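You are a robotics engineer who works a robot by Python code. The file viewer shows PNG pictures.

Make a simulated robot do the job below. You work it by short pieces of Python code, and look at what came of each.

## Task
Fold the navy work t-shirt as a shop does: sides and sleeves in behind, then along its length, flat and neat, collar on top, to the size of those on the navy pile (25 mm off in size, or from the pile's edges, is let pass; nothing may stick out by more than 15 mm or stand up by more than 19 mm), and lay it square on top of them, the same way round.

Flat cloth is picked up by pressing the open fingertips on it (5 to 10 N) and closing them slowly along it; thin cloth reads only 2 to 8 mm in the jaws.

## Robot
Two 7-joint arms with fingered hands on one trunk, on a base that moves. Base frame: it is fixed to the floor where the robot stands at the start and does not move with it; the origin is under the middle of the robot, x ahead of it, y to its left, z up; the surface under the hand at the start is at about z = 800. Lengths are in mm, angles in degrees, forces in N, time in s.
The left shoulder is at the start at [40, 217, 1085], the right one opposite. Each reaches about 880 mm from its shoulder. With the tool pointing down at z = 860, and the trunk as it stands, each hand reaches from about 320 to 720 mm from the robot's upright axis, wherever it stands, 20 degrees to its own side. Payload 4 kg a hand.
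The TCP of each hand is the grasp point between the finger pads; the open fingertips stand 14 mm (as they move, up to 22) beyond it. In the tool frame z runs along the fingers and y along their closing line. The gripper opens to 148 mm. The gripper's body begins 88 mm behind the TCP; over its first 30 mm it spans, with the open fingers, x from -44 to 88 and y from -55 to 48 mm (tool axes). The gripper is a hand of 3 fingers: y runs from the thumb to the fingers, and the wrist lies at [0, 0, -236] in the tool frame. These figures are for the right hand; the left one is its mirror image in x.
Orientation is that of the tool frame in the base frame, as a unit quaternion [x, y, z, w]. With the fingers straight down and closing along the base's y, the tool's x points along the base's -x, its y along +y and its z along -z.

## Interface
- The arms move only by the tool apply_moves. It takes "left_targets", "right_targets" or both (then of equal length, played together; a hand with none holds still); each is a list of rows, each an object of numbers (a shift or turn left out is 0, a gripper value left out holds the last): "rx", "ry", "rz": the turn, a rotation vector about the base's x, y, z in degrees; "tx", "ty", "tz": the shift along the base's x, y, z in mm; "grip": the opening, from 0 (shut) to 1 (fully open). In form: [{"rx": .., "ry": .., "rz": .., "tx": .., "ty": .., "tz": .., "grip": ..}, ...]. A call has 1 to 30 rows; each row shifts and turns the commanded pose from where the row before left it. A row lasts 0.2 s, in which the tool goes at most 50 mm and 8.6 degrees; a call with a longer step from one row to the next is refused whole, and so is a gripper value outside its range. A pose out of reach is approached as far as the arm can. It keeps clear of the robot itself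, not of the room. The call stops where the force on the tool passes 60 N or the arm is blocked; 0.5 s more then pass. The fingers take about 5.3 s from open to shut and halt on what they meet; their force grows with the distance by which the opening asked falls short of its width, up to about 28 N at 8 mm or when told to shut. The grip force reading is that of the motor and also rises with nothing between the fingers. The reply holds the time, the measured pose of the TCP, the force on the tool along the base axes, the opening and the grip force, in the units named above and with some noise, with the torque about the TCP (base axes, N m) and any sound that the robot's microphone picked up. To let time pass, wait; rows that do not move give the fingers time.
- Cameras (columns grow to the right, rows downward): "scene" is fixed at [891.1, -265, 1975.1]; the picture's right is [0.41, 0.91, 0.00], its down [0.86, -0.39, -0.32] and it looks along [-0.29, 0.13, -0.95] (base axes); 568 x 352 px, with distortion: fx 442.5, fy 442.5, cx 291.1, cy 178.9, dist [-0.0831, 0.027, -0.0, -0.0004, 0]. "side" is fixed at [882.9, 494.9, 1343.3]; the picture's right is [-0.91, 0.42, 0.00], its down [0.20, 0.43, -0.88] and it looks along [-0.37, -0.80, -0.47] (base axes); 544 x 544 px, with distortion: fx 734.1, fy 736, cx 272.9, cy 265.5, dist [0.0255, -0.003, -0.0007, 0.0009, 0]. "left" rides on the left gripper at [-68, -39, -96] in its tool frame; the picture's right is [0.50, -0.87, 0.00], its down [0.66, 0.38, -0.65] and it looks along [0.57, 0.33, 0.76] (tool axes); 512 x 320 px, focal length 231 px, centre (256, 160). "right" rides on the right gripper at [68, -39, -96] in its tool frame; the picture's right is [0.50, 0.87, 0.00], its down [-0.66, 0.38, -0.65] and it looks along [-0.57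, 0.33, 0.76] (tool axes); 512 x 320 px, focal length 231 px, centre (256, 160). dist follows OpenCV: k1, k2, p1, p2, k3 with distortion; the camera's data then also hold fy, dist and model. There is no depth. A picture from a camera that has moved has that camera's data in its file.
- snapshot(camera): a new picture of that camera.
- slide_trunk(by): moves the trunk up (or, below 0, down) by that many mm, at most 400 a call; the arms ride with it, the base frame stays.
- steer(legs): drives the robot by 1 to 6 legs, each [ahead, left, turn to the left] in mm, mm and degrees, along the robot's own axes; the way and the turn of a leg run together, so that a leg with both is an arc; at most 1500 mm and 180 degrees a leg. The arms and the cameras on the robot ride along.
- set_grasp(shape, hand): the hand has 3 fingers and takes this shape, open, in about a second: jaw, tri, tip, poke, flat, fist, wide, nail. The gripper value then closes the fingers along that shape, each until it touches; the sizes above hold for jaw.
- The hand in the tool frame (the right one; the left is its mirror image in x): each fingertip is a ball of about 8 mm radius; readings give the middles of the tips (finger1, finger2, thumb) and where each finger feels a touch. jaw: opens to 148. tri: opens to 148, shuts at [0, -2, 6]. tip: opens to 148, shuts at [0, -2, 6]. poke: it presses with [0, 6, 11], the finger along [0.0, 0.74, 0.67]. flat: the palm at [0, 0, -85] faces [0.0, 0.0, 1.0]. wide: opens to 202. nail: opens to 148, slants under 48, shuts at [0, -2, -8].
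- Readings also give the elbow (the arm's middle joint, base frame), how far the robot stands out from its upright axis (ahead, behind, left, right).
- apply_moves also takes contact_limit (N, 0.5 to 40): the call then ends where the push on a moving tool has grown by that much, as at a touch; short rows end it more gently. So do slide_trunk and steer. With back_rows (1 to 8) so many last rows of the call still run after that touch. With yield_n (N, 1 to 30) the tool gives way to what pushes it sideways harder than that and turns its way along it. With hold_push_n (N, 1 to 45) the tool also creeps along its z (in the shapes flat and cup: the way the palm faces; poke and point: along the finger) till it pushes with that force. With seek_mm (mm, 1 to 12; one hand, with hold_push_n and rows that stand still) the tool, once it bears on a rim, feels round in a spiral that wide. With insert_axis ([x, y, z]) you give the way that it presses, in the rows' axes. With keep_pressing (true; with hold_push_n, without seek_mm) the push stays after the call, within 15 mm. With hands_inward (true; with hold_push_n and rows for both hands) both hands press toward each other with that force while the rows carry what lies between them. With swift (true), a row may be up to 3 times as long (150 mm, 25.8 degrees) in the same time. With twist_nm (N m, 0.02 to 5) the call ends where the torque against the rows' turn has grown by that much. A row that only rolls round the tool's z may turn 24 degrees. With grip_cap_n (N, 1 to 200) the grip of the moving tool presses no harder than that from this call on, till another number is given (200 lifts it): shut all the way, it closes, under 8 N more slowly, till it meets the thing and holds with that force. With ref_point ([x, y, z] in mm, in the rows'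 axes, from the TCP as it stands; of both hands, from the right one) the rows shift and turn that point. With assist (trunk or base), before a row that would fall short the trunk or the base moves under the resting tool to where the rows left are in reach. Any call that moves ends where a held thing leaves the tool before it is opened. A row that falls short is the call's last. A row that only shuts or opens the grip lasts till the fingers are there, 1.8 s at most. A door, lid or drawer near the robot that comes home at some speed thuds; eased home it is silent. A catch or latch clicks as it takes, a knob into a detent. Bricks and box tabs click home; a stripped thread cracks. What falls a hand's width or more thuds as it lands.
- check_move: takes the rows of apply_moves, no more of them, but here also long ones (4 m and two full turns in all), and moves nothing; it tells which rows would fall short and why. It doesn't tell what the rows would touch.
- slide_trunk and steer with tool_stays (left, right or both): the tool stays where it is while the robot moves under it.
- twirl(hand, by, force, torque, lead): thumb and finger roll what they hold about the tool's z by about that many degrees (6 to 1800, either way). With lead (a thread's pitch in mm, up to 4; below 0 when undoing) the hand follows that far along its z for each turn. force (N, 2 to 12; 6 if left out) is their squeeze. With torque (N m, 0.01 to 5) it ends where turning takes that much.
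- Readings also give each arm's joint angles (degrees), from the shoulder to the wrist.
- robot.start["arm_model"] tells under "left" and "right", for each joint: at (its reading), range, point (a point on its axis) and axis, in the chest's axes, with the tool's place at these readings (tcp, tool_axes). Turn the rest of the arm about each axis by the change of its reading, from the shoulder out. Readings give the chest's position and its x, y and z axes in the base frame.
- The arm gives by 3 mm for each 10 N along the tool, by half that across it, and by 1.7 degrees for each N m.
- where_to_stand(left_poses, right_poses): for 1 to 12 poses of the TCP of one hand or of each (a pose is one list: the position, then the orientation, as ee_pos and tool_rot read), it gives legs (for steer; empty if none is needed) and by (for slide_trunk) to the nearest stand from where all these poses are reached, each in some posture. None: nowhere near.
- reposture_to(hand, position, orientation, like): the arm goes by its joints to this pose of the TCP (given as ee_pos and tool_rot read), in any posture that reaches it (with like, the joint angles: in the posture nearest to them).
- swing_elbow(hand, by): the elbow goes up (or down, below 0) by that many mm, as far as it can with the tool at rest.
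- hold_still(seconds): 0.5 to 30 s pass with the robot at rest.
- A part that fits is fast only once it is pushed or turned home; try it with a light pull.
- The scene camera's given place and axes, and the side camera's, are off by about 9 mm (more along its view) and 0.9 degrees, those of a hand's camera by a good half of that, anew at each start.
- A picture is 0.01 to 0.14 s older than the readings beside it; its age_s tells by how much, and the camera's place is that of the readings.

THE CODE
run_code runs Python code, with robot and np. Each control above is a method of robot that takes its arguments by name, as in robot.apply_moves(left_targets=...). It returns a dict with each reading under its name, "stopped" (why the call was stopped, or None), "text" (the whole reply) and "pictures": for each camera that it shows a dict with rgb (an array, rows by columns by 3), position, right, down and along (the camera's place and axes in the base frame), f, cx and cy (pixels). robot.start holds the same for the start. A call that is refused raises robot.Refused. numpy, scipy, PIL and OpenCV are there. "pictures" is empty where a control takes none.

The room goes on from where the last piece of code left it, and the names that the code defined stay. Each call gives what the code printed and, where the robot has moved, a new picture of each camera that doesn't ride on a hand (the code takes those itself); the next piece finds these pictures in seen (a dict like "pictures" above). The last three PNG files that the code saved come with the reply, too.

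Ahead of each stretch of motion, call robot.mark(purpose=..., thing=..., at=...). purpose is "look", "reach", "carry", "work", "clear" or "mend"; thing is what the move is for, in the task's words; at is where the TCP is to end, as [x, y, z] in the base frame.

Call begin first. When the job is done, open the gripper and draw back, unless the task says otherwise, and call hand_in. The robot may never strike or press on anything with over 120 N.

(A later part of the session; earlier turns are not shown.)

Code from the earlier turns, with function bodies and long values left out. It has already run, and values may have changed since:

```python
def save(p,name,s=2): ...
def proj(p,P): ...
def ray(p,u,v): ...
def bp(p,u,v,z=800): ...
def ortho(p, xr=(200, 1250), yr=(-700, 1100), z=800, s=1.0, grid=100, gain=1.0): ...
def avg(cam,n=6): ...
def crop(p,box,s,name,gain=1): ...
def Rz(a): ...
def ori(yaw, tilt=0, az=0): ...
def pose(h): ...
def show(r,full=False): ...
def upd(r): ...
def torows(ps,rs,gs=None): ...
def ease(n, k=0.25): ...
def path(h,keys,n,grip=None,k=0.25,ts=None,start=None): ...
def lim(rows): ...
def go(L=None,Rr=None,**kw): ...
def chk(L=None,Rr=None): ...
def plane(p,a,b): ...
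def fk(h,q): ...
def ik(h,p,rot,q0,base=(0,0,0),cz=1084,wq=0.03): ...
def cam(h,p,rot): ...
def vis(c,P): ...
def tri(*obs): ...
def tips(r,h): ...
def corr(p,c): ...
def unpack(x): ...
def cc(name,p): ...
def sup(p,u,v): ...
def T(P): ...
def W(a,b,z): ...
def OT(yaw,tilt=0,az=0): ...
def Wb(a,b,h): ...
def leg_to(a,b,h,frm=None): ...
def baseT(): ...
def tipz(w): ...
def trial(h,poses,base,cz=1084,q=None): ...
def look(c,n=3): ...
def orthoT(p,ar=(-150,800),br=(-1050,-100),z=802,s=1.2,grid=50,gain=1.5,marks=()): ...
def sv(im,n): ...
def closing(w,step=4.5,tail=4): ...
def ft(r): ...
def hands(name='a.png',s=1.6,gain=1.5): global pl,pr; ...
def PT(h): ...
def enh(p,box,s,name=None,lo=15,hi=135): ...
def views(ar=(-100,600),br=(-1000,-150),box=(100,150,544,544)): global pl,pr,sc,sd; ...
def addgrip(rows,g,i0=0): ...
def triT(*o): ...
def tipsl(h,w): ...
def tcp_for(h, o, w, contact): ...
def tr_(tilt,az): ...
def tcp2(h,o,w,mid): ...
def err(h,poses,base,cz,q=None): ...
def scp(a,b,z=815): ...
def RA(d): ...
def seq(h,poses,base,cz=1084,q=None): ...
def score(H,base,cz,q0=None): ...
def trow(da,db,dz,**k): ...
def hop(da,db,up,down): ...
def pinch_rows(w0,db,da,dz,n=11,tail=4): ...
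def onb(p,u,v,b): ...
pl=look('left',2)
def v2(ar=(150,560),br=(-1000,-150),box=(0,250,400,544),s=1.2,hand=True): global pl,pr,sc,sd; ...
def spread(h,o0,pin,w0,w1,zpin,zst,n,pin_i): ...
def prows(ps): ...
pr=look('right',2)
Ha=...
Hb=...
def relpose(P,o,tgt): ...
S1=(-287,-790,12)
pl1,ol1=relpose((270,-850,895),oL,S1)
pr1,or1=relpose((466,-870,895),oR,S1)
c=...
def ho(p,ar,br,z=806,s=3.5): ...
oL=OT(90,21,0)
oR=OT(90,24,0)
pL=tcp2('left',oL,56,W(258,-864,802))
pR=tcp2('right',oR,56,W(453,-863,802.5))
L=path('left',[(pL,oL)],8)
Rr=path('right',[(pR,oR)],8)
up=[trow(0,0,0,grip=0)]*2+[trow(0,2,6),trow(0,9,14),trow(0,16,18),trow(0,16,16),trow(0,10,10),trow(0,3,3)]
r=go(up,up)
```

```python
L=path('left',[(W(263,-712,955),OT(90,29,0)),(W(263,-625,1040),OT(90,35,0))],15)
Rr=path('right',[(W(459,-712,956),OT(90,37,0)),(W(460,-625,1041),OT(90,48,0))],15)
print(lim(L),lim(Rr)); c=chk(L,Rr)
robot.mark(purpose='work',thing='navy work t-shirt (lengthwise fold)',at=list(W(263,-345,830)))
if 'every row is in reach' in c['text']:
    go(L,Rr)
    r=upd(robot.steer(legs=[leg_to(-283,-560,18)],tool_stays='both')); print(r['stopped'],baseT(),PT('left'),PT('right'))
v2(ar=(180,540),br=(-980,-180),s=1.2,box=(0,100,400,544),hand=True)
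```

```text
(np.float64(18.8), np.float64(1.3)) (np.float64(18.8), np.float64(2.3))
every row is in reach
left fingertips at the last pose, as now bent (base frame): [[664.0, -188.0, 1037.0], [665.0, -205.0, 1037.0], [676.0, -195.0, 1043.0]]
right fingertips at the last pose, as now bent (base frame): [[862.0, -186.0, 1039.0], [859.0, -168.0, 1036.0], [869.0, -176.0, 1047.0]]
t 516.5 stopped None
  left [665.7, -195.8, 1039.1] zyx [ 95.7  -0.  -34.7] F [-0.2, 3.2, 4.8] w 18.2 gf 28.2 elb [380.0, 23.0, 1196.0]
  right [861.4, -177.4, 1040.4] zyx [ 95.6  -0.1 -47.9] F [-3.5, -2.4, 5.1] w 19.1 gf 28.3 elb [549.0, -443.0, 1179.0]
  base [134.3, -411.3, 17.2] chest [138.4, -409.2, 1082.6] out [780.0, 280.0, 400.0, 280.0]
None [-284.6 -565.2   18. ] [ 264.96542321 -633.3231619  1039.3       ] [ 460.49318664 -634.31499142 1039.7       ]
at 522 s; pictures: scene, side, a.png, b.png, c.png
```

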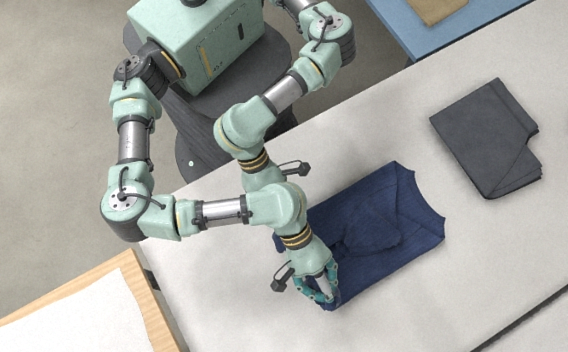

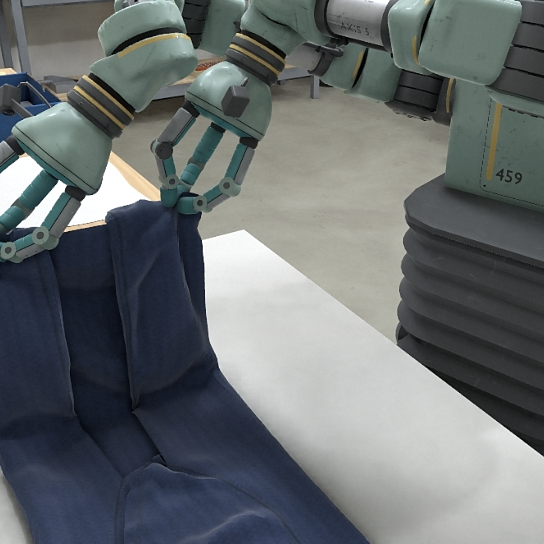

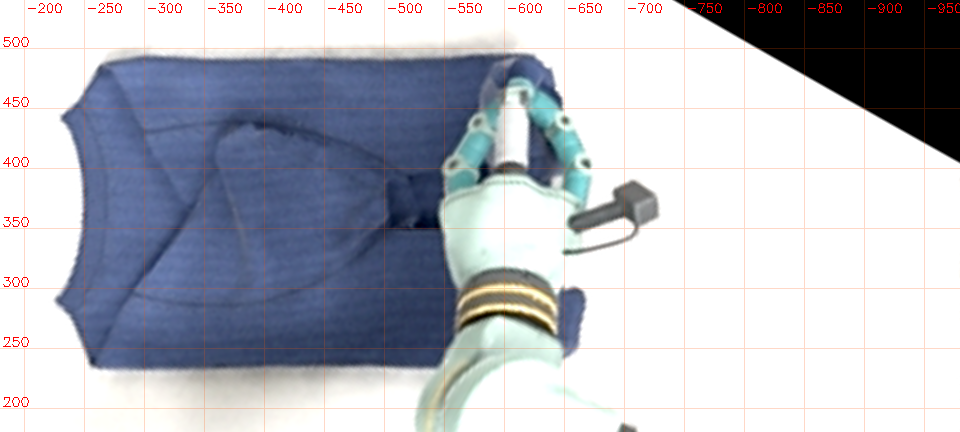

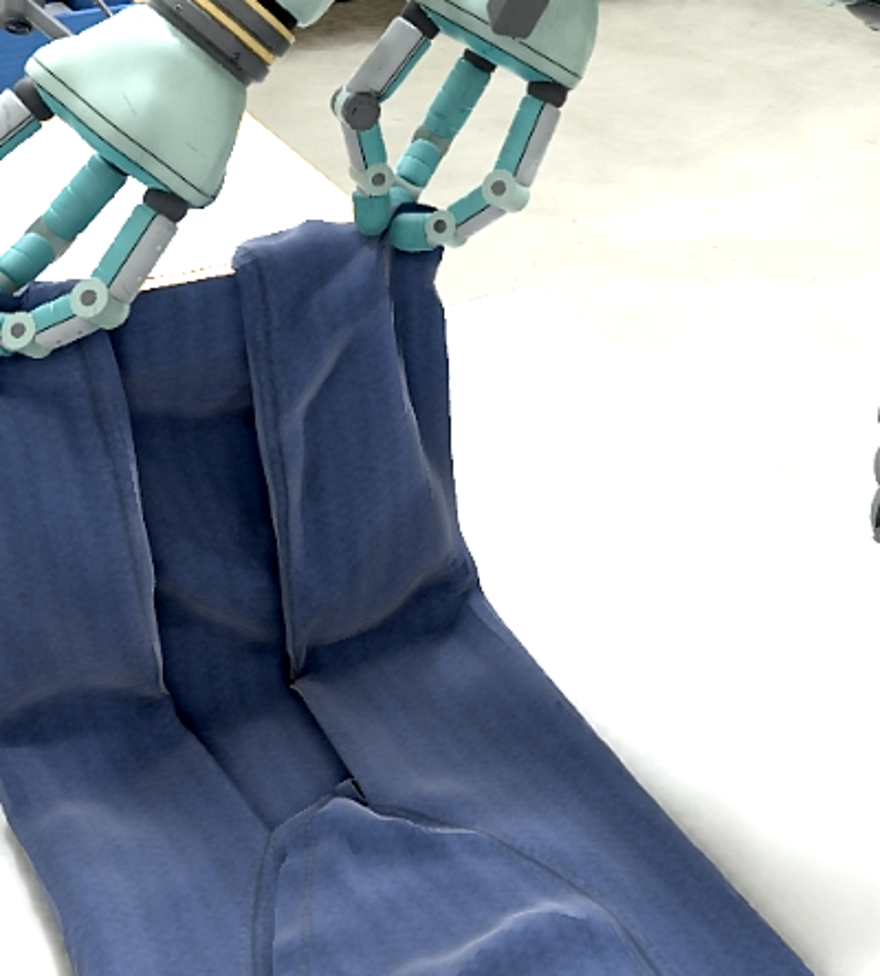

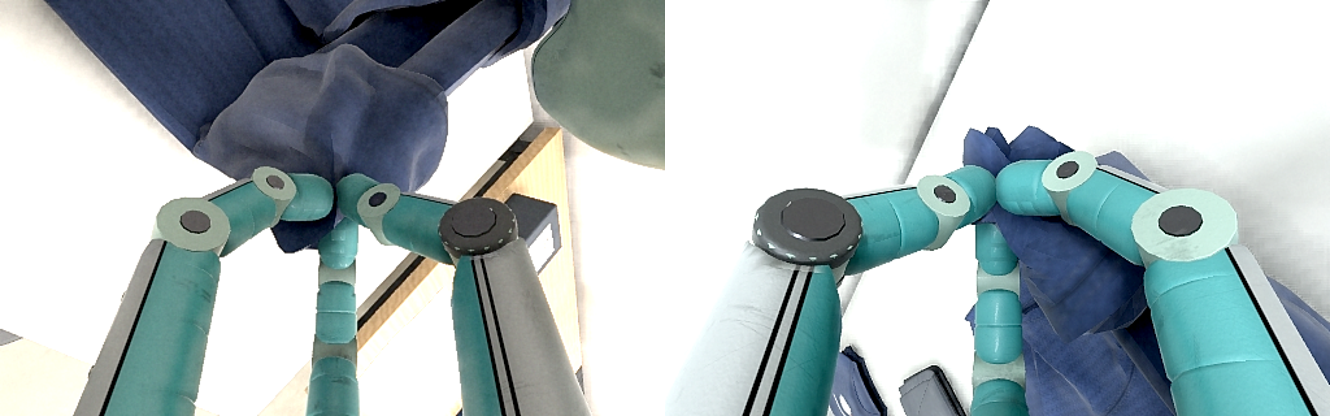

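```python
L=path('left',[(W(264,-575,1076),OT(90,37,0)),(W(264,-480,985),OT(90,30,0)),(W(264,-385,878),OT(90,20,0))],22)
Rr=path('right',[(W(461,-575,1077),OT(90,51,0)),(W(461,-480,986),OT(90,45,0)),(W(461,-385,879),OT(90,41,0))],22)
print(lim(L),lim(Rr)); c=chk(L,Rr)
if 'every row is in reach' in c['text']:
    go(L,Rr)
    v2(ar=(180,540),br=(-720,-180),s=1.8,box=(0,250,400,544),hand=True)
```

```text
(np.float64(22.0), np.float64(1.3)) (np.float64(22.0), np.float64(0.9))
left hand would fall short: row 6 (row 6: the arm would meet the other arm; short by 5.0 mm and 0.0 degrees; another posture of the arm reaches the last pose; with assist the robot looks for a place from which the rows are in reach)
left fingertips at the last pose, as now bent (base frame): [[639.0, 54.0, 876.0], [643.0, 36.0, 876.0], [653.0, 47.0, 879.0]]
right fingertips at the last pose, as now bent (base frame): [[839.0, 57.0, 878.0], [836.0, 75.0, 875.0], [847.0, 67.0, 885.0]]
at 522 s; pictures: scene, side
```

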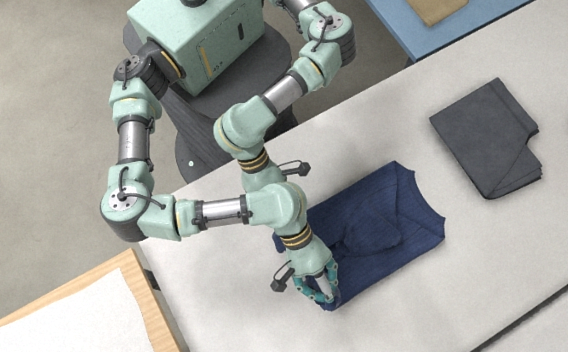

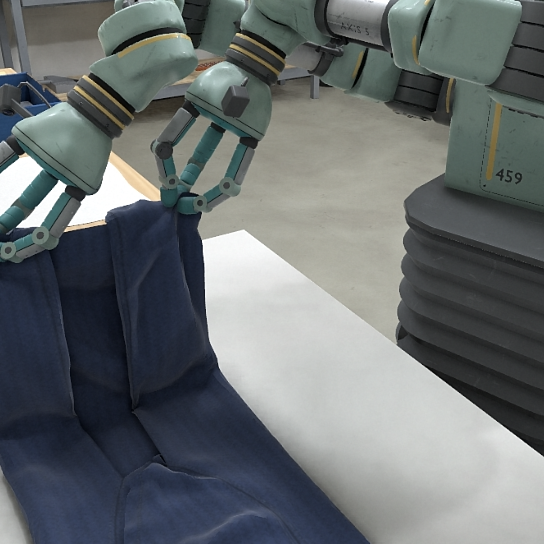

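```python
L=path('left',[(W(264,-575,1076),RA(-14)*OT(90,41,0)),(W(264,-480,985),RA(-18)*OT(90,36,0)),(W(264,-385,878),RA(-18)*OT(90,30,0))],22)
Rr=path('right',[(W(461,-575,1077),RA(4)*OT(90,49,0)),(W(461,-480,986),RA(6)*OT(90,43,0)),(W(461,-385,879),RA(8)*OT(90,38,0))],22)
print(lim(L),lim(Rr)); c=chk(L,Rr)
if 'every row is in reach' in c['text']:
    go(L,Rr)
    v2(ar=(180,540),br=(-720,-180),s=1.8,box=(0,250,400,544),hand=True)
```

```text
(np.float64(22.7), np.float64(3.8)) (np.float64(22.0), np.float64(1.0))
every row is in reach
left fingertips at the last pose, as now bent (base frame): [[639.0, 53.0, 873.0], [643.0, 36.0, 879.0], [653.0, 48.0, 881.0]]
right fingertips at the last pose, as now bent (base frame): [[839.0, 57.0, 877.0], [836.0, 75.0, 877.0], [848.0, 66.0, 884.0]]
t 527.8 stopped None
  left [641.8, 47.0, 877.6] zyx [ 95.7  18.2 -30.3] F [-0.7, 3.5, 4.2] w 17.8 gf 28.0 elb [315.0, 291.0, 1039.0]
  right [839.0, 65.9, 879.6] zyx [ 95.5  -7.8 -38.1] F [-2.3, -4.0, 4.2] w 19.1 gf 28.3 elb [578.0, -230.1, 1090.0]
  base [114.7, -189.3, 23.6] chest [121.1, -186.1, 1083.0] out [790.0, 280.0, 420.0, 300.0]
at 528 s; pictures: scene, side, a.png, b.png, c.png
```

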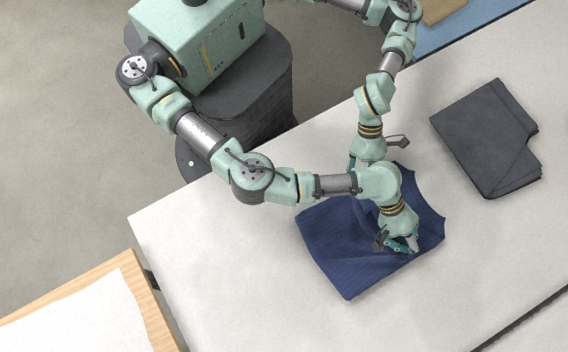

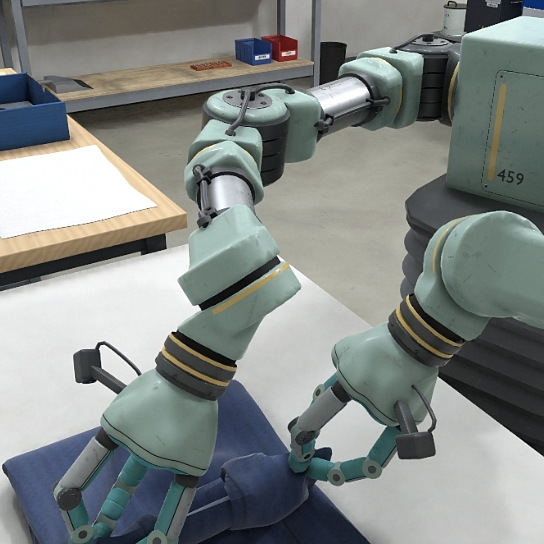

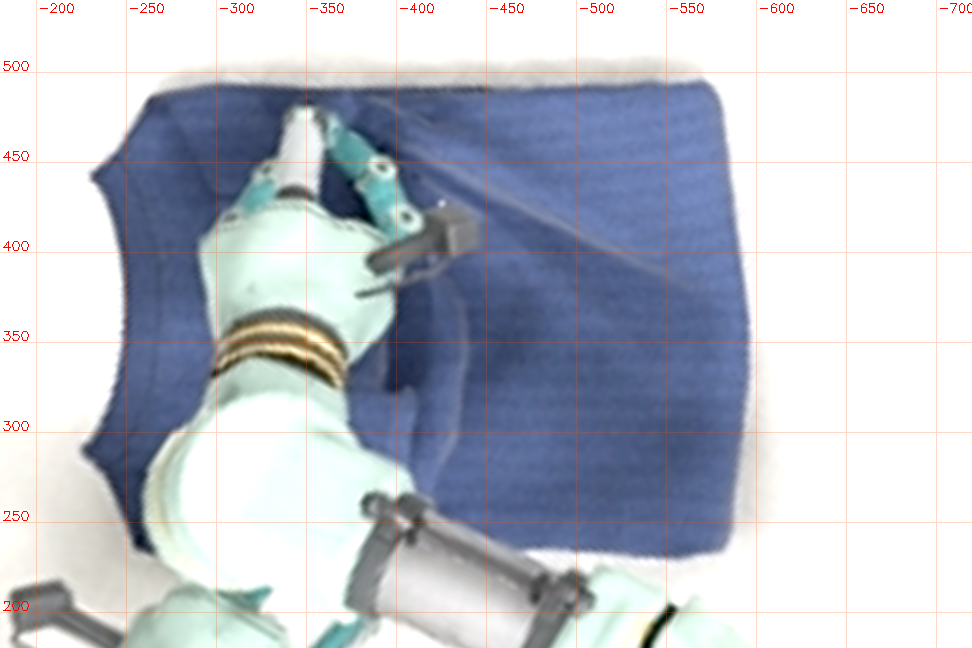

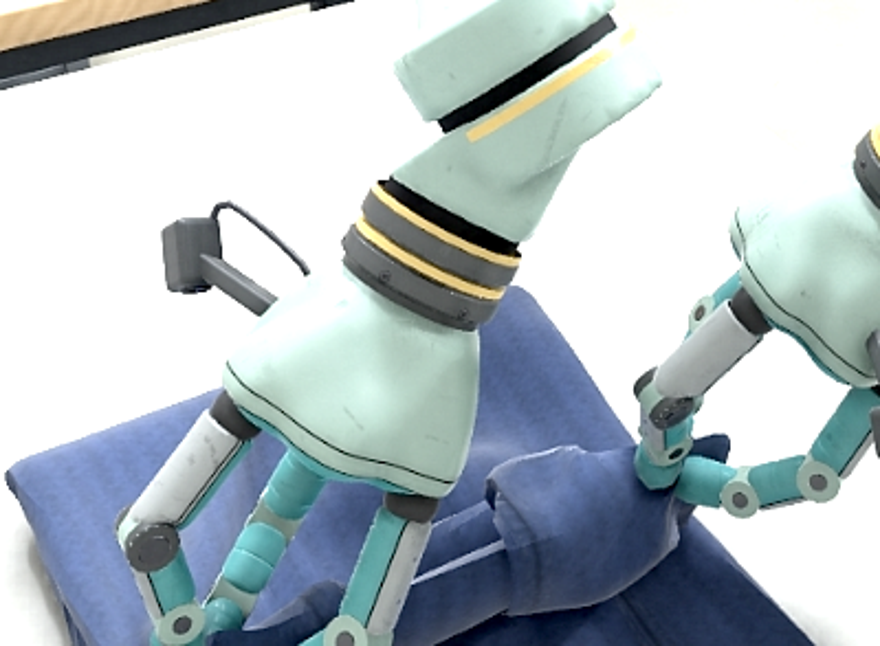

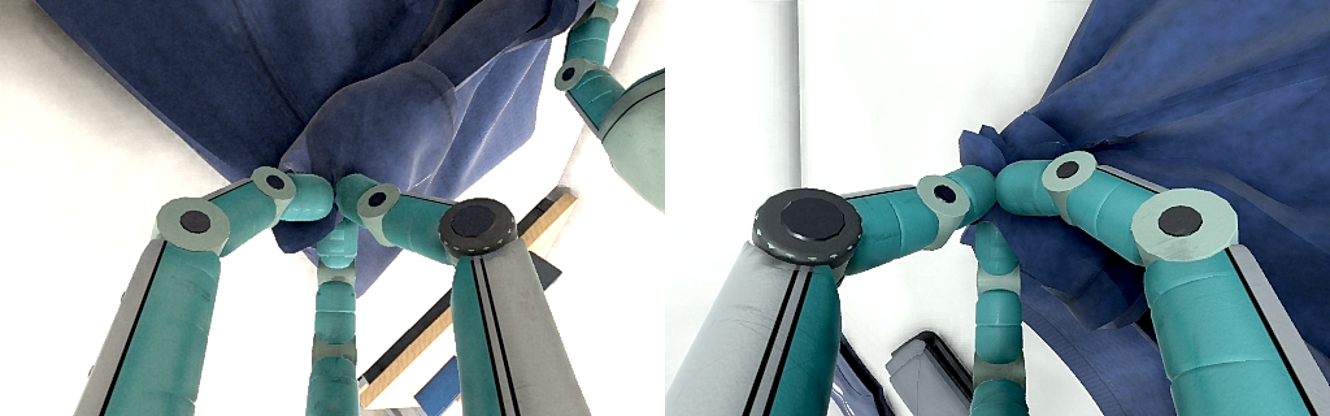

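```python
L=path('left',[(W(264,-337,833),RA(-10)*OT(90,24,0))],8)
Rr=path('right',[(W(461,-340,836),RA(5)*OT(90,36,0))],8)
rel=[trow(0,1,0,grip=26/148),trow(0,2,0,grip=34/148),trow(0,3,1,grip=42/148),trow(0,3,2,grip=50/148),trow(0,3,5,grip=56/148),trow(0,2,12),trow(0,0,20)]
L+=rel+[trow(2,0,20),trow(6,0,12),trow(6,0,4)]
Rr+=rel+[trow(-4,-10,20),trow(-8,-24,14),trow(-8,-20,6)]
print(lim(L),lim(Rr)); c=chk(L,Rr)
robot.mark(purpose='clear',thing='navy work t-shirt (lengthwise fold)',at=list(W(278,-323,910)))
if 'every row is in reach' in c['text']:
    go(L,Rr)
    v2(ar=(180,540),br=(-720,-180),s=1.8,box=(0,300,400,544),hand=True)
```

```text
(np.float64(20.1), np.float64(1.6)) (np.float64(28.9), np.float64(0.5))
right hand would fall short: row 13 (row 13: the arm is stretched; short by 6.0 mm and 0.0 degrees; another posture of the arm reaches the last pose; with assist the robot looks for a place from which the rows are in reach)
left fingertips at the last pose, as now bent (base frame): [[649.0, 113.0, 906.0], [651.0, 96.0, 908.0], [662.0, 107.0, 910.0]]
right fingertips at the last pose, as now bent (base frame): [[819.0, 57.0, 914.0], [816.0, 75.0, 913.0], [828.0, 66.0, 920.0]]
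at 528 s; pictures: scene, side
```

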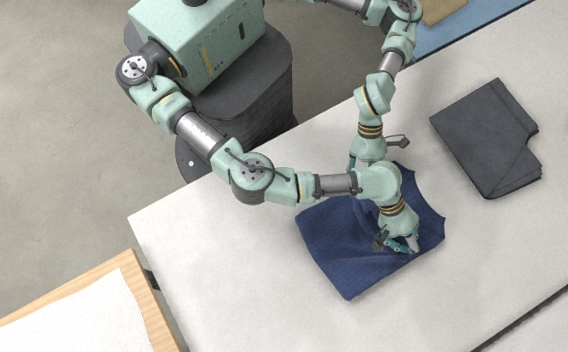

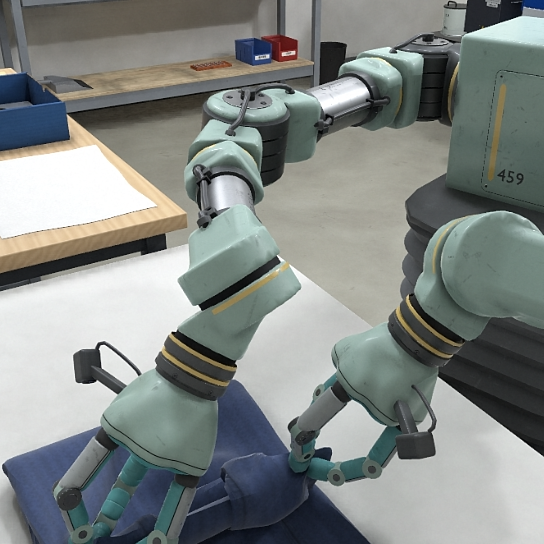

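```python
L=path('left',[(W(264,-337,833),RA(-10)*OT(90,24,0))],8)
Rr=path('right',[(W(461,-340,837),RA(10)*OT(90,38,0))],8)
rel=[trow(0,1,0,grip=26/148),trow(0,2,0,grip=34/148),trow(0,2,1,grip=42/148),trow(0,2,2,grip=50/148),trow(0,1,5,grip=56/148),trow(0,0,12),trow(0,-2,20)]
L+=rel+[trow(2,4,20),trow(4,10,12),trow(4,8,4)]
Rr+=rel+[trow(-4,-12,20),trow(-10,-32,14),trow(-10,-28,6)]
c=chk(L,Rr)
robot.mark(purpose='clear',thing='navy work t-shirt (lengthwise fold)',at=list(W(274,-310,910)))
if 'every row is in reach' in c['text']:
    go(L,Rr)
    v2(ar=(180,540),br=(-720,-180),s=1.8,box=(0,300,400,544),hand=True)
```

```text
every row is in reach
left fingertips at the last pose, as now bent (base frame): [[644.0, 127.0, 906.0], [646.0, 109.0, 908.0], [656.0, 121.0, 910.0]]
right fingertips at the last pose, as now bent (base frame): [[818.0, 31.0, 914.0], [814.0, 49.0, 914.0], [826.0, 40.0, 921.0]]
t 532.5 stopped None
  left [645.5, 120.1, 909.0] zyx [ 95.5  10.  -23.8] F [-0.5, 2.8, 4.2] w 54.5 gf 0.0 elb [311.0, 298.0, 1091.0]
  right [817.0, 38.9, 916.9] zyx [ 95.5 -10.  -37.8] F [-2.0, -2.8, 4.8] w 54.8 gf 0.0 elb [592.0, -277.0, 1119.0]
  base [114.7, -189.3, 23.6] chest [121.2, -186.1, 1083.0] out [780.0, 280.0, 440.0, 340.0]
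at 533 s; pictures: scene, side, a.png, b.png, c.png
```

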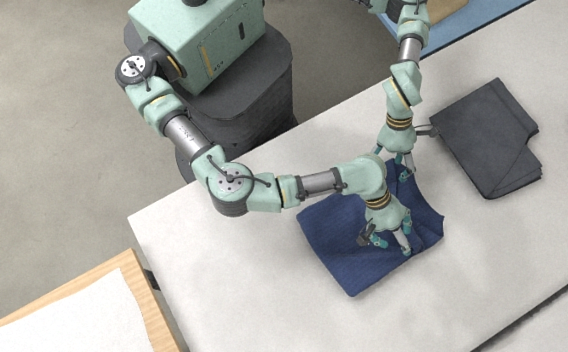

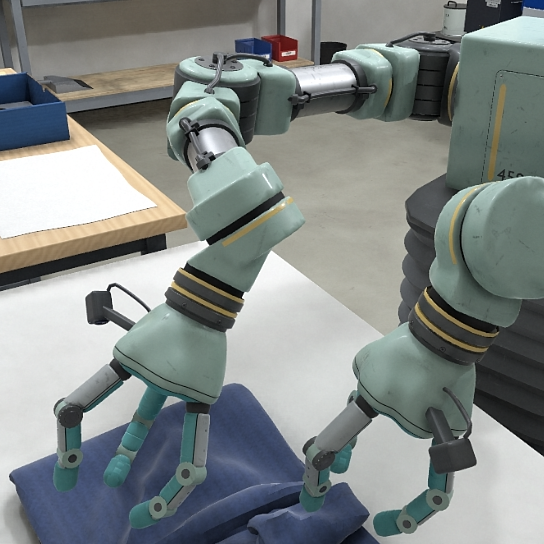

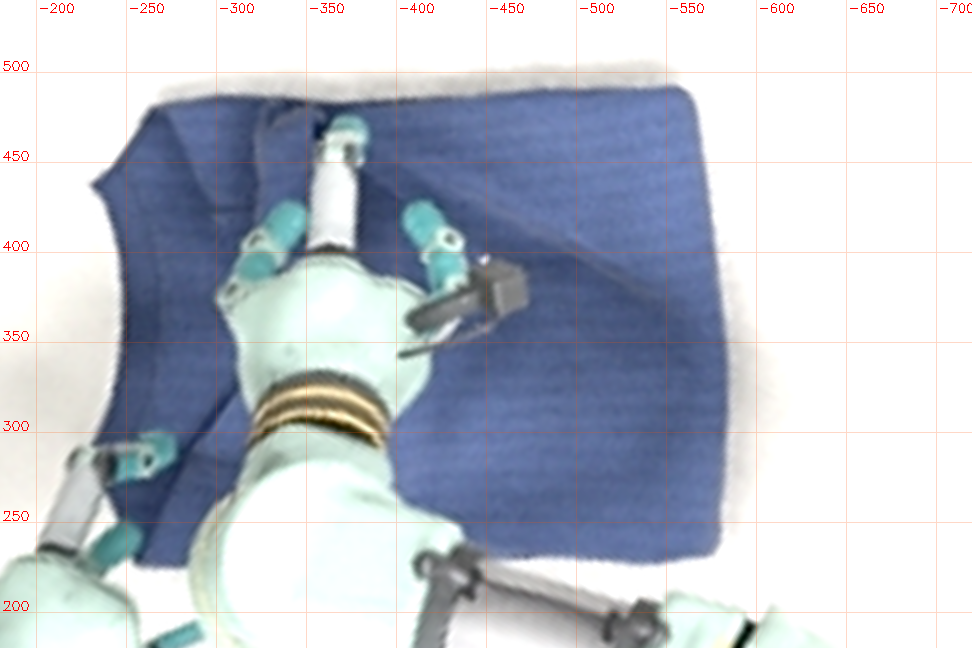

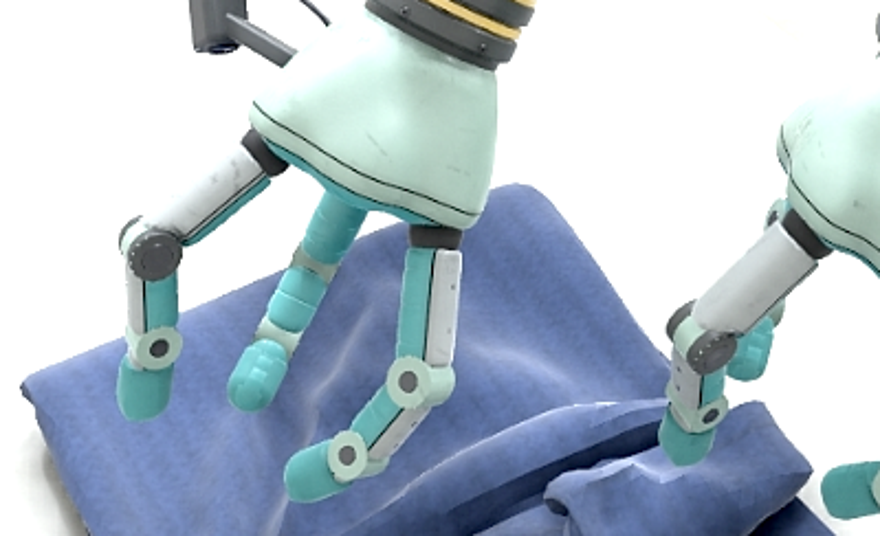

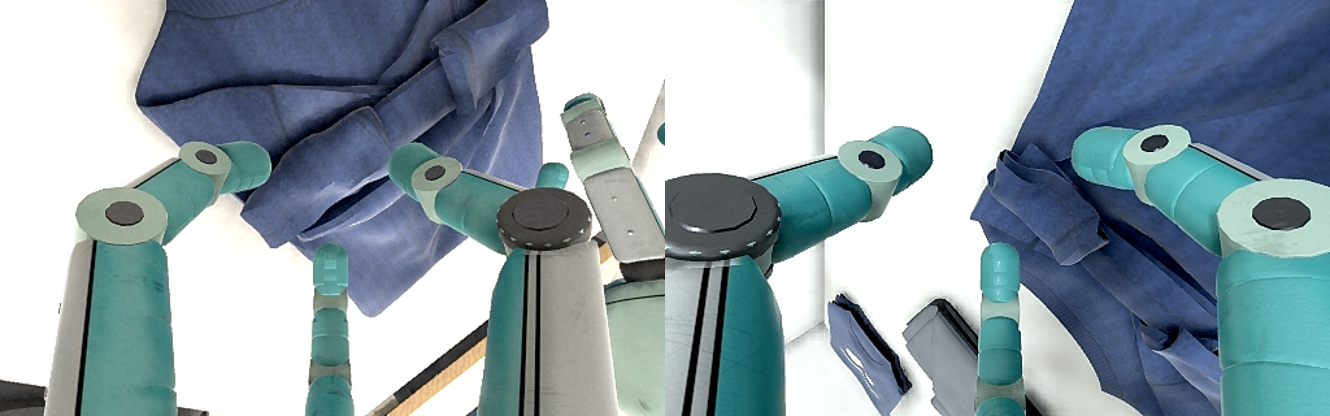

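```python
robot.mark(purpose='work',thing='navy work t-shirt (stroke the hem open)',at=list(W(361,-440,845)))
r=upd(robot.steer(legs=[leg_to(-279,-515,0)])); print(r['stopped'],baseT(),PT('left'),PT('right'))
oP=OT(100,28,100); oS=OT(0,33,-90)
pP=tcp_for('right',oP,14,W(362,-540,807)); print(T(pP))
pA=tcp2('left',oS,148,W(360,-415,850))
L=path('left',[(W(340,-420,925),OT(45,28,-45)),(pA,oS)],24,ts=[0,0.5,1]); addgrip(L,1.0)
Rr=path('right',[(pP+np.array([0,0,45]),oP)],24); addgrip(Rr,14/148)
print(lim(L),lim(Rr)); c=chk(L,Rr)
if 'every row is in reach' in c['text']:
    go(L,Rr)
    v2(ar=(180,540),br=(-720,-180),s=1.8,box=(0,300,400,544),hand=True)
```

```text
None [-281.4 -512.2    0. ] [ 330.98019299 -444.84289723  910.        ] [ 455.27440557 -586.88404873  917.4       ]
[ 367.88353953 -530.17643216  826.39612116]
(np.float64(6.8), np.float64(4.6)) (np.float64(5.8), np.float64(2.9))
every row is in reach
left fingertips at the last pose, as now bent (base frame): [[775.0, 8.0, 870.0], [713.0, 2.0, 870.0], [749.0, -40.0, 900.0]]
right fingertips at the last pose, as now bent (base frame): [[751.0, -119.0, 852.0], [736.0, -67.0, 881.0], [795.0, -79.0, 867.0]]
t 540.1 stopped None
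  left [745.9, -7.1, 885.3] zyx [  5.6   0.2 -33. ] F [-3.1, 2.6, -0.1] w 147.2 gf 0.0 elb [471.0, 229.0, 1073.0]
  right [762.1, -90.7, 871.8] zyx [ 1.056e+02 -2.780e+01  1.000e-01] F [-3.5, -1.3, 3.8] w 13.5 gf 0.1 elb [544.0, -337.0, 1079.0]
  base [112.8, -136.1, 5.7] chest [122.7, -136.5, 1083.0] out [730.0, 280.0, 400.0, 310.0]
at 540 s; pictures: scene, side, a.png, b.png, c.png
```

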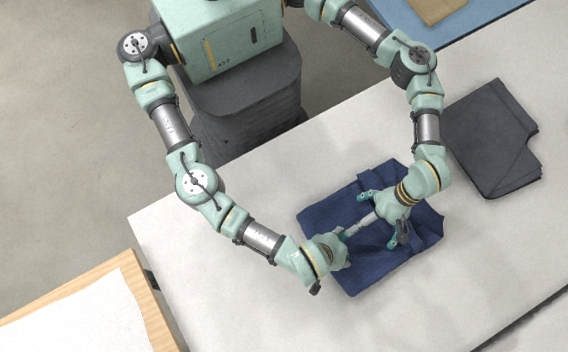

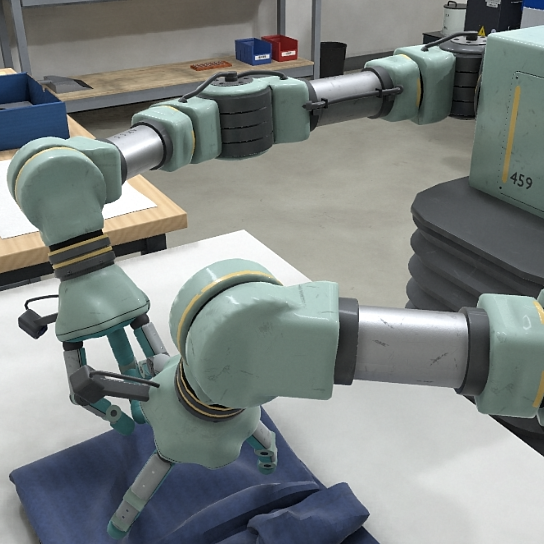

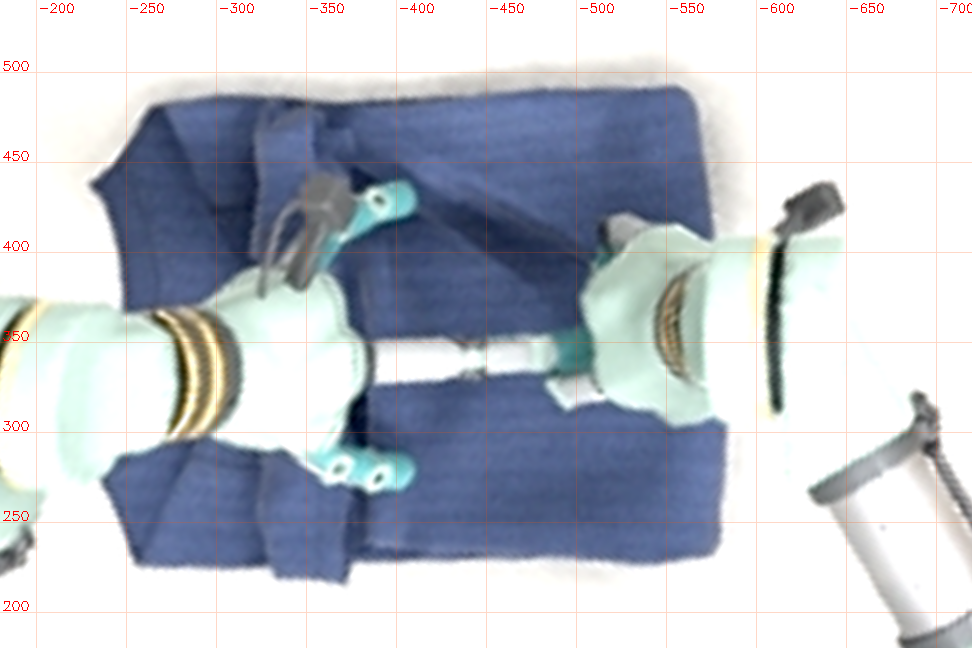

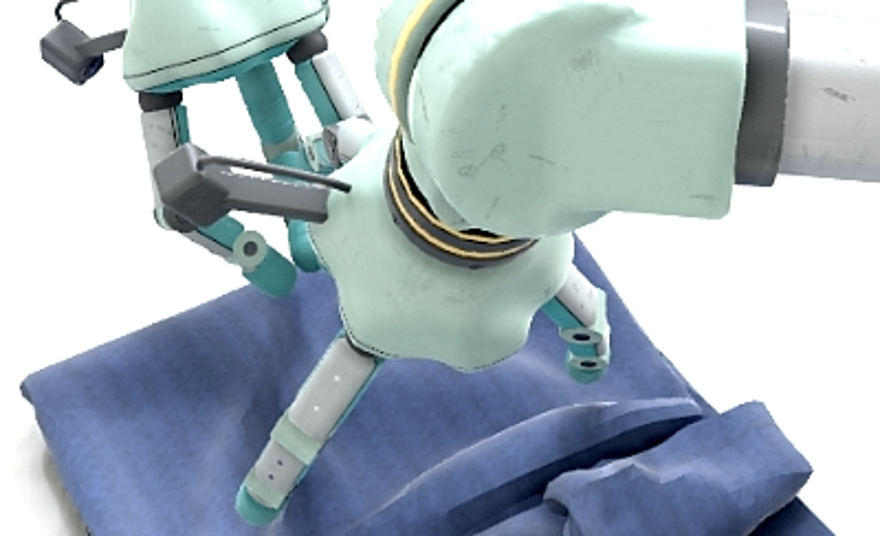

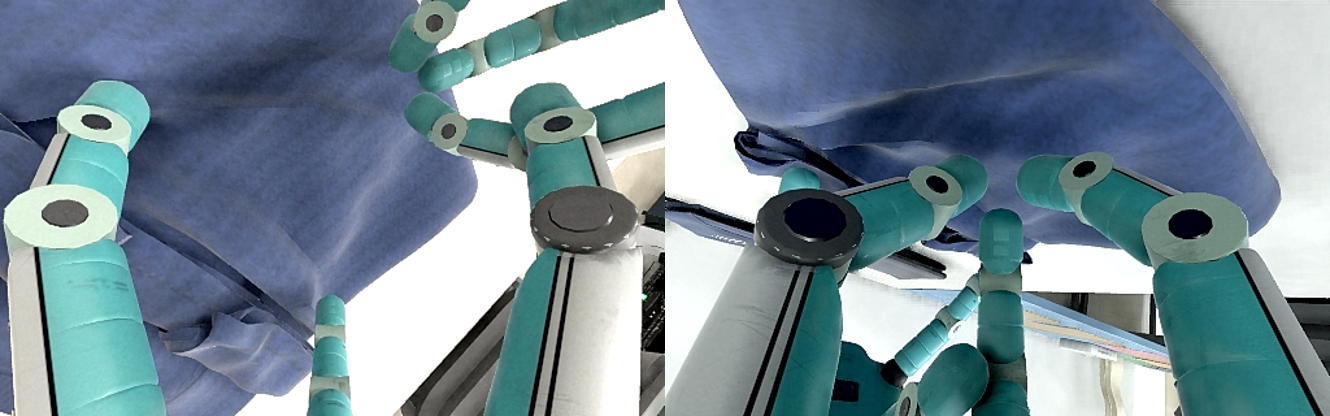

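```python
pP=tcp_for('right',oP,14,W(366,-545,804.5))
pB=tcp2('left',oS,148,W(358,-400,813)); pC=tcp2('left',oS,148,W(358,-256,810.5)); pD=tcp2('left',oS,148,W(358,-243,822))
L=path('left',[(pB,oS)],8); Rr=path('right',[(pP,oP)],8)
Lb=path('left',[(pC,oS)],16,start=(pB,oS),k=0.15); Lc=path('left',[(pD,oS),(pD+np.array([0,0,60])+W(-40,0,0)-W(0,0,0),oS)],7,start=(pC,oS))
c=chk(L,Rr); c2=chk(path('left',[(pB,oS),(pC,oS),(pD,oS)],20),None)
if 'every row is in reach' in c['text'] and 'every row is in reach' in c2['text']:
    robot.mark(purpose='work',thing='navy work t-shirt (stroke the hem open)',at=list(pC))
    r=go(L,Rr)
    for h in ('left','right'): print([T(p).round(1) for p in tips(r,h)])
    if r['right_contact_force'][2]<8: r=go(None,[trow(0,0,-1.5),trow(0,0,0),trow(0,0,0)])
    r=go(Lb+Lc,None)
    v2(ar=(180,540),br=(-720,-180),s=1.8,box=(0,300,400,544),hand=True)
```

```text
every row is in reach
left fingertips at the last pose, as now bent (base frame): [[808.0, 45.0, 822.0], [667.0, 31.0, 821.0], [748.0, -65.0, 888.0]]
right fingertips at the last pose, as now bent (base frame): [[760.0, -106.0, 812.0], [754.0, -84.0, 825.0], [778.0, -89.0, 819.0]]
every row is in reach
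left fingertips at the last pose, as now bent (base frame): [[793.0, 201.0, 831.0], [652.0, 187.0, 829.0], [732.0, 91.0, 897.0]]
t 542.4 stopped None
  left [740.9, 6.4, 848.6] zyx [  5.6  -0.  -33.2] F [-3.2, 2.4, 2.3] w 147.8 gf 0.1 elb [464.0, 240.0, 1051.0]
  right [764.4, -95.5, 824.0] zyx [ 1.056e+02 -2.780e+01  1.000e-01] F [-3.4, -1.0, 4.3] w 13.5 gf 0.1 elb [542.0, -333.0, 1052.0]
  base [112.8, -136.1, 5.7] chest [122.4, -136.6, 1083.0] out [730.0, 280.0, 410.0, 300.0]
[array([ 430.9, -399.7,  821.3]), array([ 285.5, -400.1,  821.1]), array([ 357.8, -503.7,  888.4])]
[array([ 365.5, -544.3,  813.2]), array([ 361.8, -522.5,  824.1]), array([ 385.1, -530.3,  818.2])]
t 543.7 stopped None
  left [741.0, 6.2, 848.5] zyx [  5.7  -0.1 -33.2] F [-3.2, 2.2, 2.4] w 147.2 gf 0.0 elb [464.0, 240.0, 1051.0]
  right [764.6, -96.1, 823.0] zyx [ 1.056e+02 -2.780e+01  1.000e-01] F [-3.0, -1.4, 6.6] w 12.9 gf 0.1 elb [542.0, -333.0, 1051.0]
  base [112.8, -136.1, 5.7] chest [122.2, -136.6, 1083.0] out [730.0, 280.0, 410.0, 300.0]
t 549.0 stopped None
  left [684.9, 159.0, 916.5] zyx [  5.6  -0.2 -33.3] F [-3.0, 2.7, 0.9] w 147.8 gf 0.0 elb [394.0, 342.0, 1091.0]
  right [764.4, -95.0, 823.1] zyx [105.6 -28.1  -0. ] F [-3.6, -0.8, 7.9] w 13.5 gf 0.0 elb [542.0, -334.0, 1051.0]
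  base [112.9, -136.1, 5.7] chest [121.8, -135.6, 1083.0] out [730.0, 280.0, 520.0, 300.0]
at 549 s; pictures: scene, side, a.png, b.png, c.png
```

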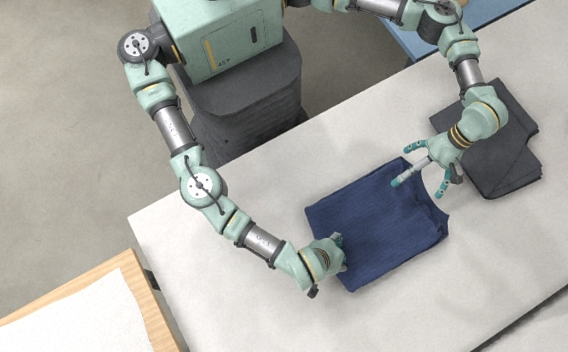

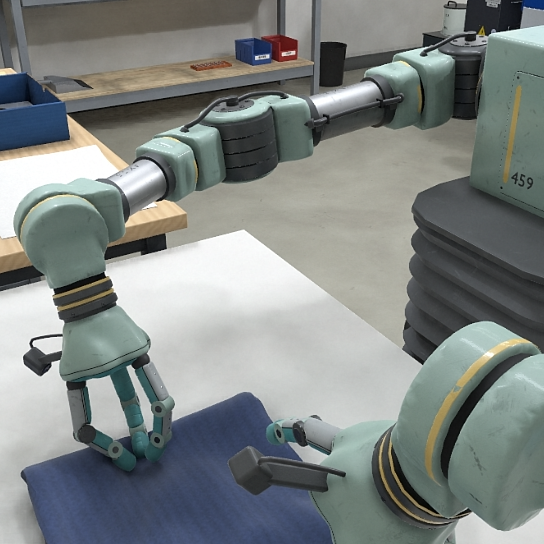

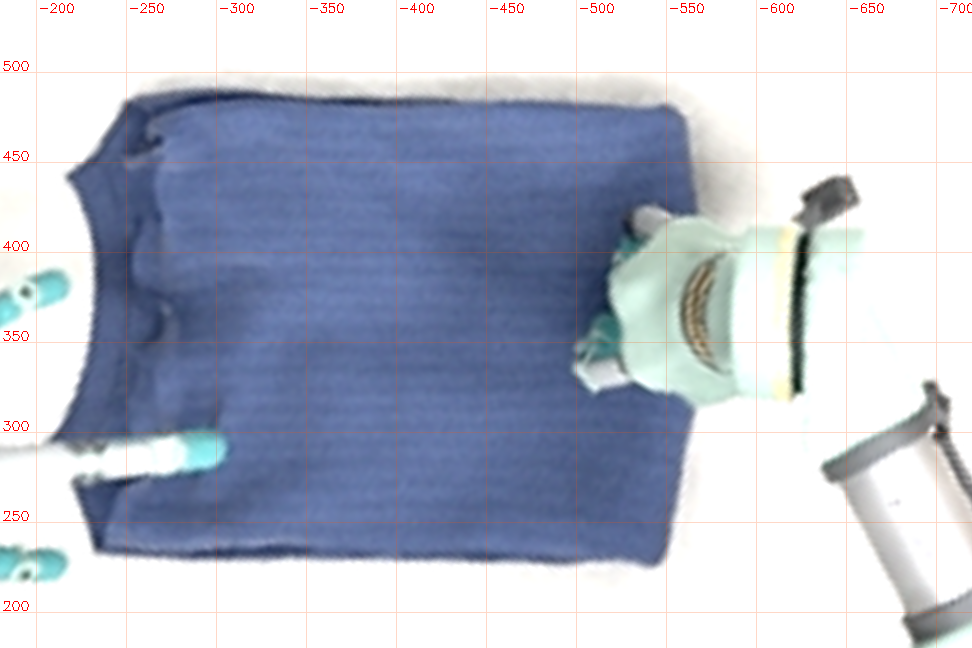

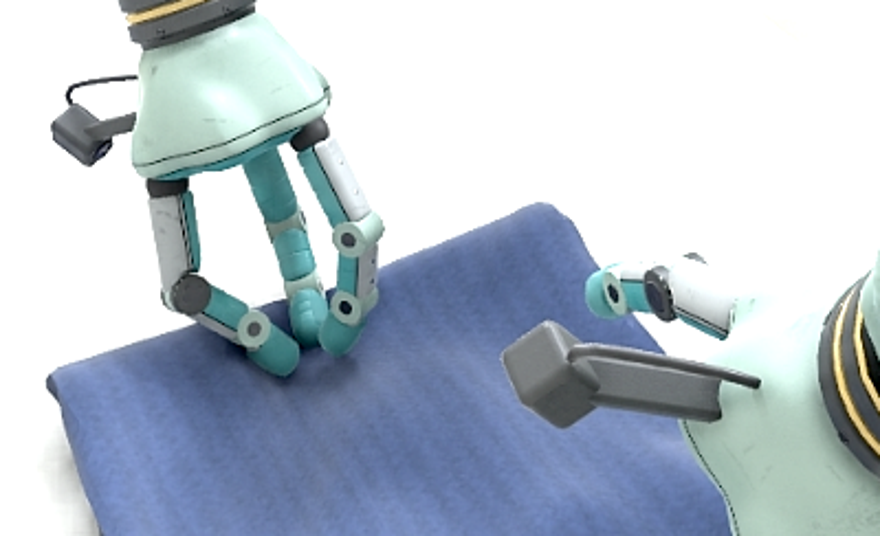

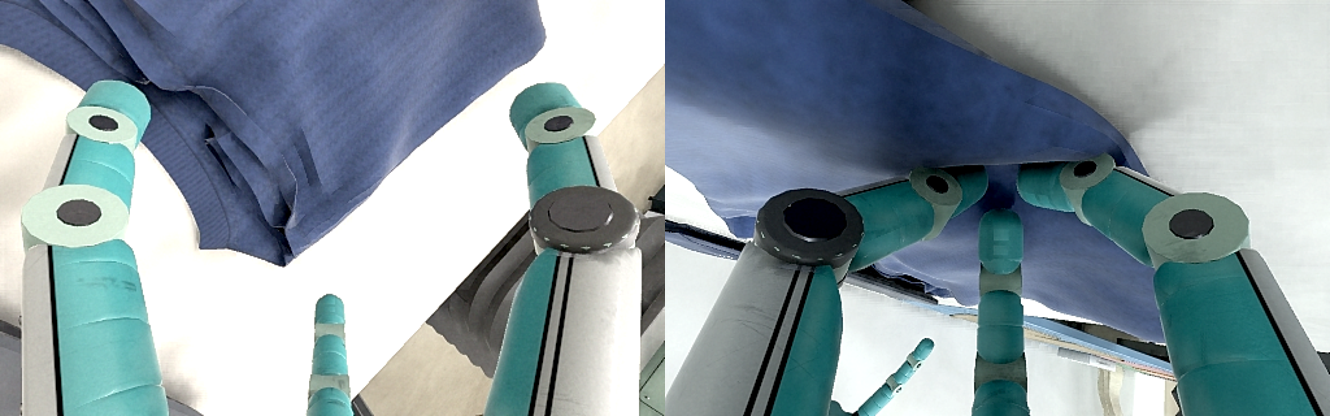

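```python
Hp={'left':[((280,-265,900),OT(90,30,0)),((280,-265,830),OT(90,30,0)),((262,-300,960),OT(90,32,0)),((262,-280,1140),RA(-10)*OT(90,45,0))],
    'right':[((480,-280,900),OT(90,33,0)),((480,-280,830),OT(90,33,0)),((464,-300,960),OT(90,38,0)),((464,-280,1140),RA(10)*OT(90,50,0))]}
for base in [(-272,-380,25),(-275,-420,22),(-275,-400,18),(-272,-340,20),(-272,-360,28)]:
    print(base,[score({h:Hp[h]},base,1083)[:2] for h in Hp])
def OA(t,az,roll=0): return OT(90+az,t,az)
for th,ba,bb in [(42,-252,-253),(47,-247,-252),(52,-242,-254)]:
  for ac,y in [(520,100),(520,130)]:
    H={'left':[((ac-101,y,1110),OA(64,12)),((ac-101,y-130,985),OA(55,3)),((ac-101,y-270,850),OA(45,-6))],
       'right':[((ac+101,y,1110),OA(64,33)),((ac+101,y-130,985),OA(48,25)),((ac+101,y-270,850),OA(35,15))]}
    print(th,ac,y,[[x[0] for x in seq(h,H[h],(ba,bb,th),1083)[0]] for h in H])
```

```text
(-272, -380, 25) [(0, np.float64(3.0)), (0, np.float64(15.0))]
(-275, -420, 22) [(0, np.float64(3.0)), (0, np.float64(20.0))]
(-275, -400, 18) [(0, np.float64(3.0)), (0, np.float64(22.0))]
(-272, -340, 20) [(0, np.float64(3.0)), (0, np.float64(16.0))]
(-272, -360, 28) [(0, np.float64(3.0)), (0, np.float64(12.0))]
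42 520 100 [[0, 0, 43], [6, 24, 33]]
42 520 130 [[0, 0, 31], [20, 14, 27]]
47 520 100 [[0, 5, 66], [0, 0, 0]]
47 520 130 [[0, 0, 53], [2, 29, 41]]
52 520 100 [[5, 27, 87], [0, 0, 0]]
52 520 130 [[5, 19, 75], [0, 0, 0]]
at 549 s; pictures: none, as the robot has not moved
```

```python
S2=(-277,-410,19)
for h in Hp: print(seq(h,Hp[h],S2,1083)[0])
oL=OT(90,27,0); oR=OT(90,31,0)
robot.mark(purpose='reach',thing='navy work t-shirt (collar corners)',at=list(W(275,-265,870)))
p,o=pose('right')
Rr=path('right',[(p+np.array([0,0,45]),None),(W(450,-450,895),OT(90,34,0))],20,ts=[0,0.25,1]); addgrip(Rr,76/148,4)
L=path('left',[(W(280,-262,900),oL)],20); addgrip(L,76/148)
print(lim(L),lim(Rr)); c=chk(L,Rr)
if 'every row is in reach' in c['text']:
    go(L,Rr)
    r=upd(robot.steer(legs=[leg_to(*S2)],tool_stays='both')); print(r['stopped'],baseT(),PT('left'),PT('right'))
    pL=tcp2('left',oL,76,W(259,-264,850)); pR=tcp2('right',oR,76,W(460,-278,850))
    L=path('left',[(pL,oL)],12);Rr=path('right',[(pR,oR)],12); c=chk(L,Rr)
    if 'every row is in reach' in c['text']: go(L,Rr)
    v2(ar=(180,540),br=(-720,-150),s=1.6,box=None,hand=False)
    sv(np.hstack([ho(pl,(200,340),(-350,-180),z=812),ho(pr,(380,520),(-350,-180),z=812)]),'b.png')
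    sv(np.hstack([enh(pl,(0,0,512,320),1.5,hi=170),enh(pr,(0,0,512,320),1.5,lo=25,hi=190)]),'c.png')
```

```text
[(0, [80, 11, -73, 96, -161, 112, 24], [18, -37, 1032]), (0, [76, 12, -80, 96, -161, 101, 31], [10, -33, 1001]), (0, [90, 8, -76, 99, -155, 113, 31], [28, -51, 1094]), (0, [101, 13, -62, 100, -150, 114, 31], [5, -24, 1169])]
[(0, [94, 8, -98, 49, -136, 85, 40], [183, -503, 1106]), (0, [87, 8, -98, 47, -139, 79, 45], [183, -500, 1063]), (0, [101, 15, -100, 65, -140, 90, 47], [188, -547, 1147]), (0, [113, 14, -95, 65, -141, 91, 49], [165, -552, 1226])]
(np.float64(2.6), np.float64(5.5)) (np.float64(14.1), np.float64(3.8))
every row is in reach
left fingertips at the last pose, as now bent (base frame): [[607.0, 234.0, 876.0], [621.0, 92.0, 876.0], [723.0, 174.0, 932.0]]
right fingertips at the last pose, as now bent (base frame): [[833.0, -17.0, 885.0], [831.0, 9.0, 885.0], [850.0, -2.0, 898.0]]
t 554.1 stopped None
  left [647.5, 166.5, 899.9] zyx [ 95.6   0.1 -26.6] F [1.6, 2.0, 5.5] w 75.6 gf 0.0 elb [362.0, 370.0, 1092.0]
  right [834.5, -3.6, 894.4] zyx [ 95.7   0.1 -34.2] F [-3.9, -2.1, 5.7] w 75.2 gf 0.1 elb [526.0, -239.0, 1109.0]
  base [112.8, -136.1, 5.7] chest [121.7, -135.1, 1083.0] out [780.0, 280.0, 550.0, 280.0]
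None [-275.4 -410.2   18.3] [ 281.40708795 -267.08891765  900.2       ] [ 449.31584346 -455.38395163  894.        ]
every row is in reach
left fingertips at the last pose, as now bent (base frame): [[621.0, 206.0, 858.0], [629.0, 126.0, 858.0], [687.0, 172.0, 889.0]]
right fingertips at the last pose, as now bent (base frame): [[832.0, 132.0, 858.0], [824.0, 211.0, 858.0], [886.0, 177.0, 894.0]]
t 561.1 stopped None
  left [643.3, 167.4, 873.1] zyx [ 95.6   0.1 -26.9] F [-0.2, 2.5, 4.8] w 75.6 gf 0.1 elb [365.0, 379.0, 1078.0]
  right [844.4, 173.0, 875.3] zyx [ 95.3  -0.1 -31.1] F [-1.9, -2.7, 5.1] w 75.2 gf 0.1 elb [577.0, -81.0, 1104.0]
  base [108.8, -34.1, 23.9] chest [116.9, -33.3, 1083.0] out [810.0, 280.0, 330.0, 310.0]
at 561 s; pictures: scene, side, a.png, b.png, c.png
```

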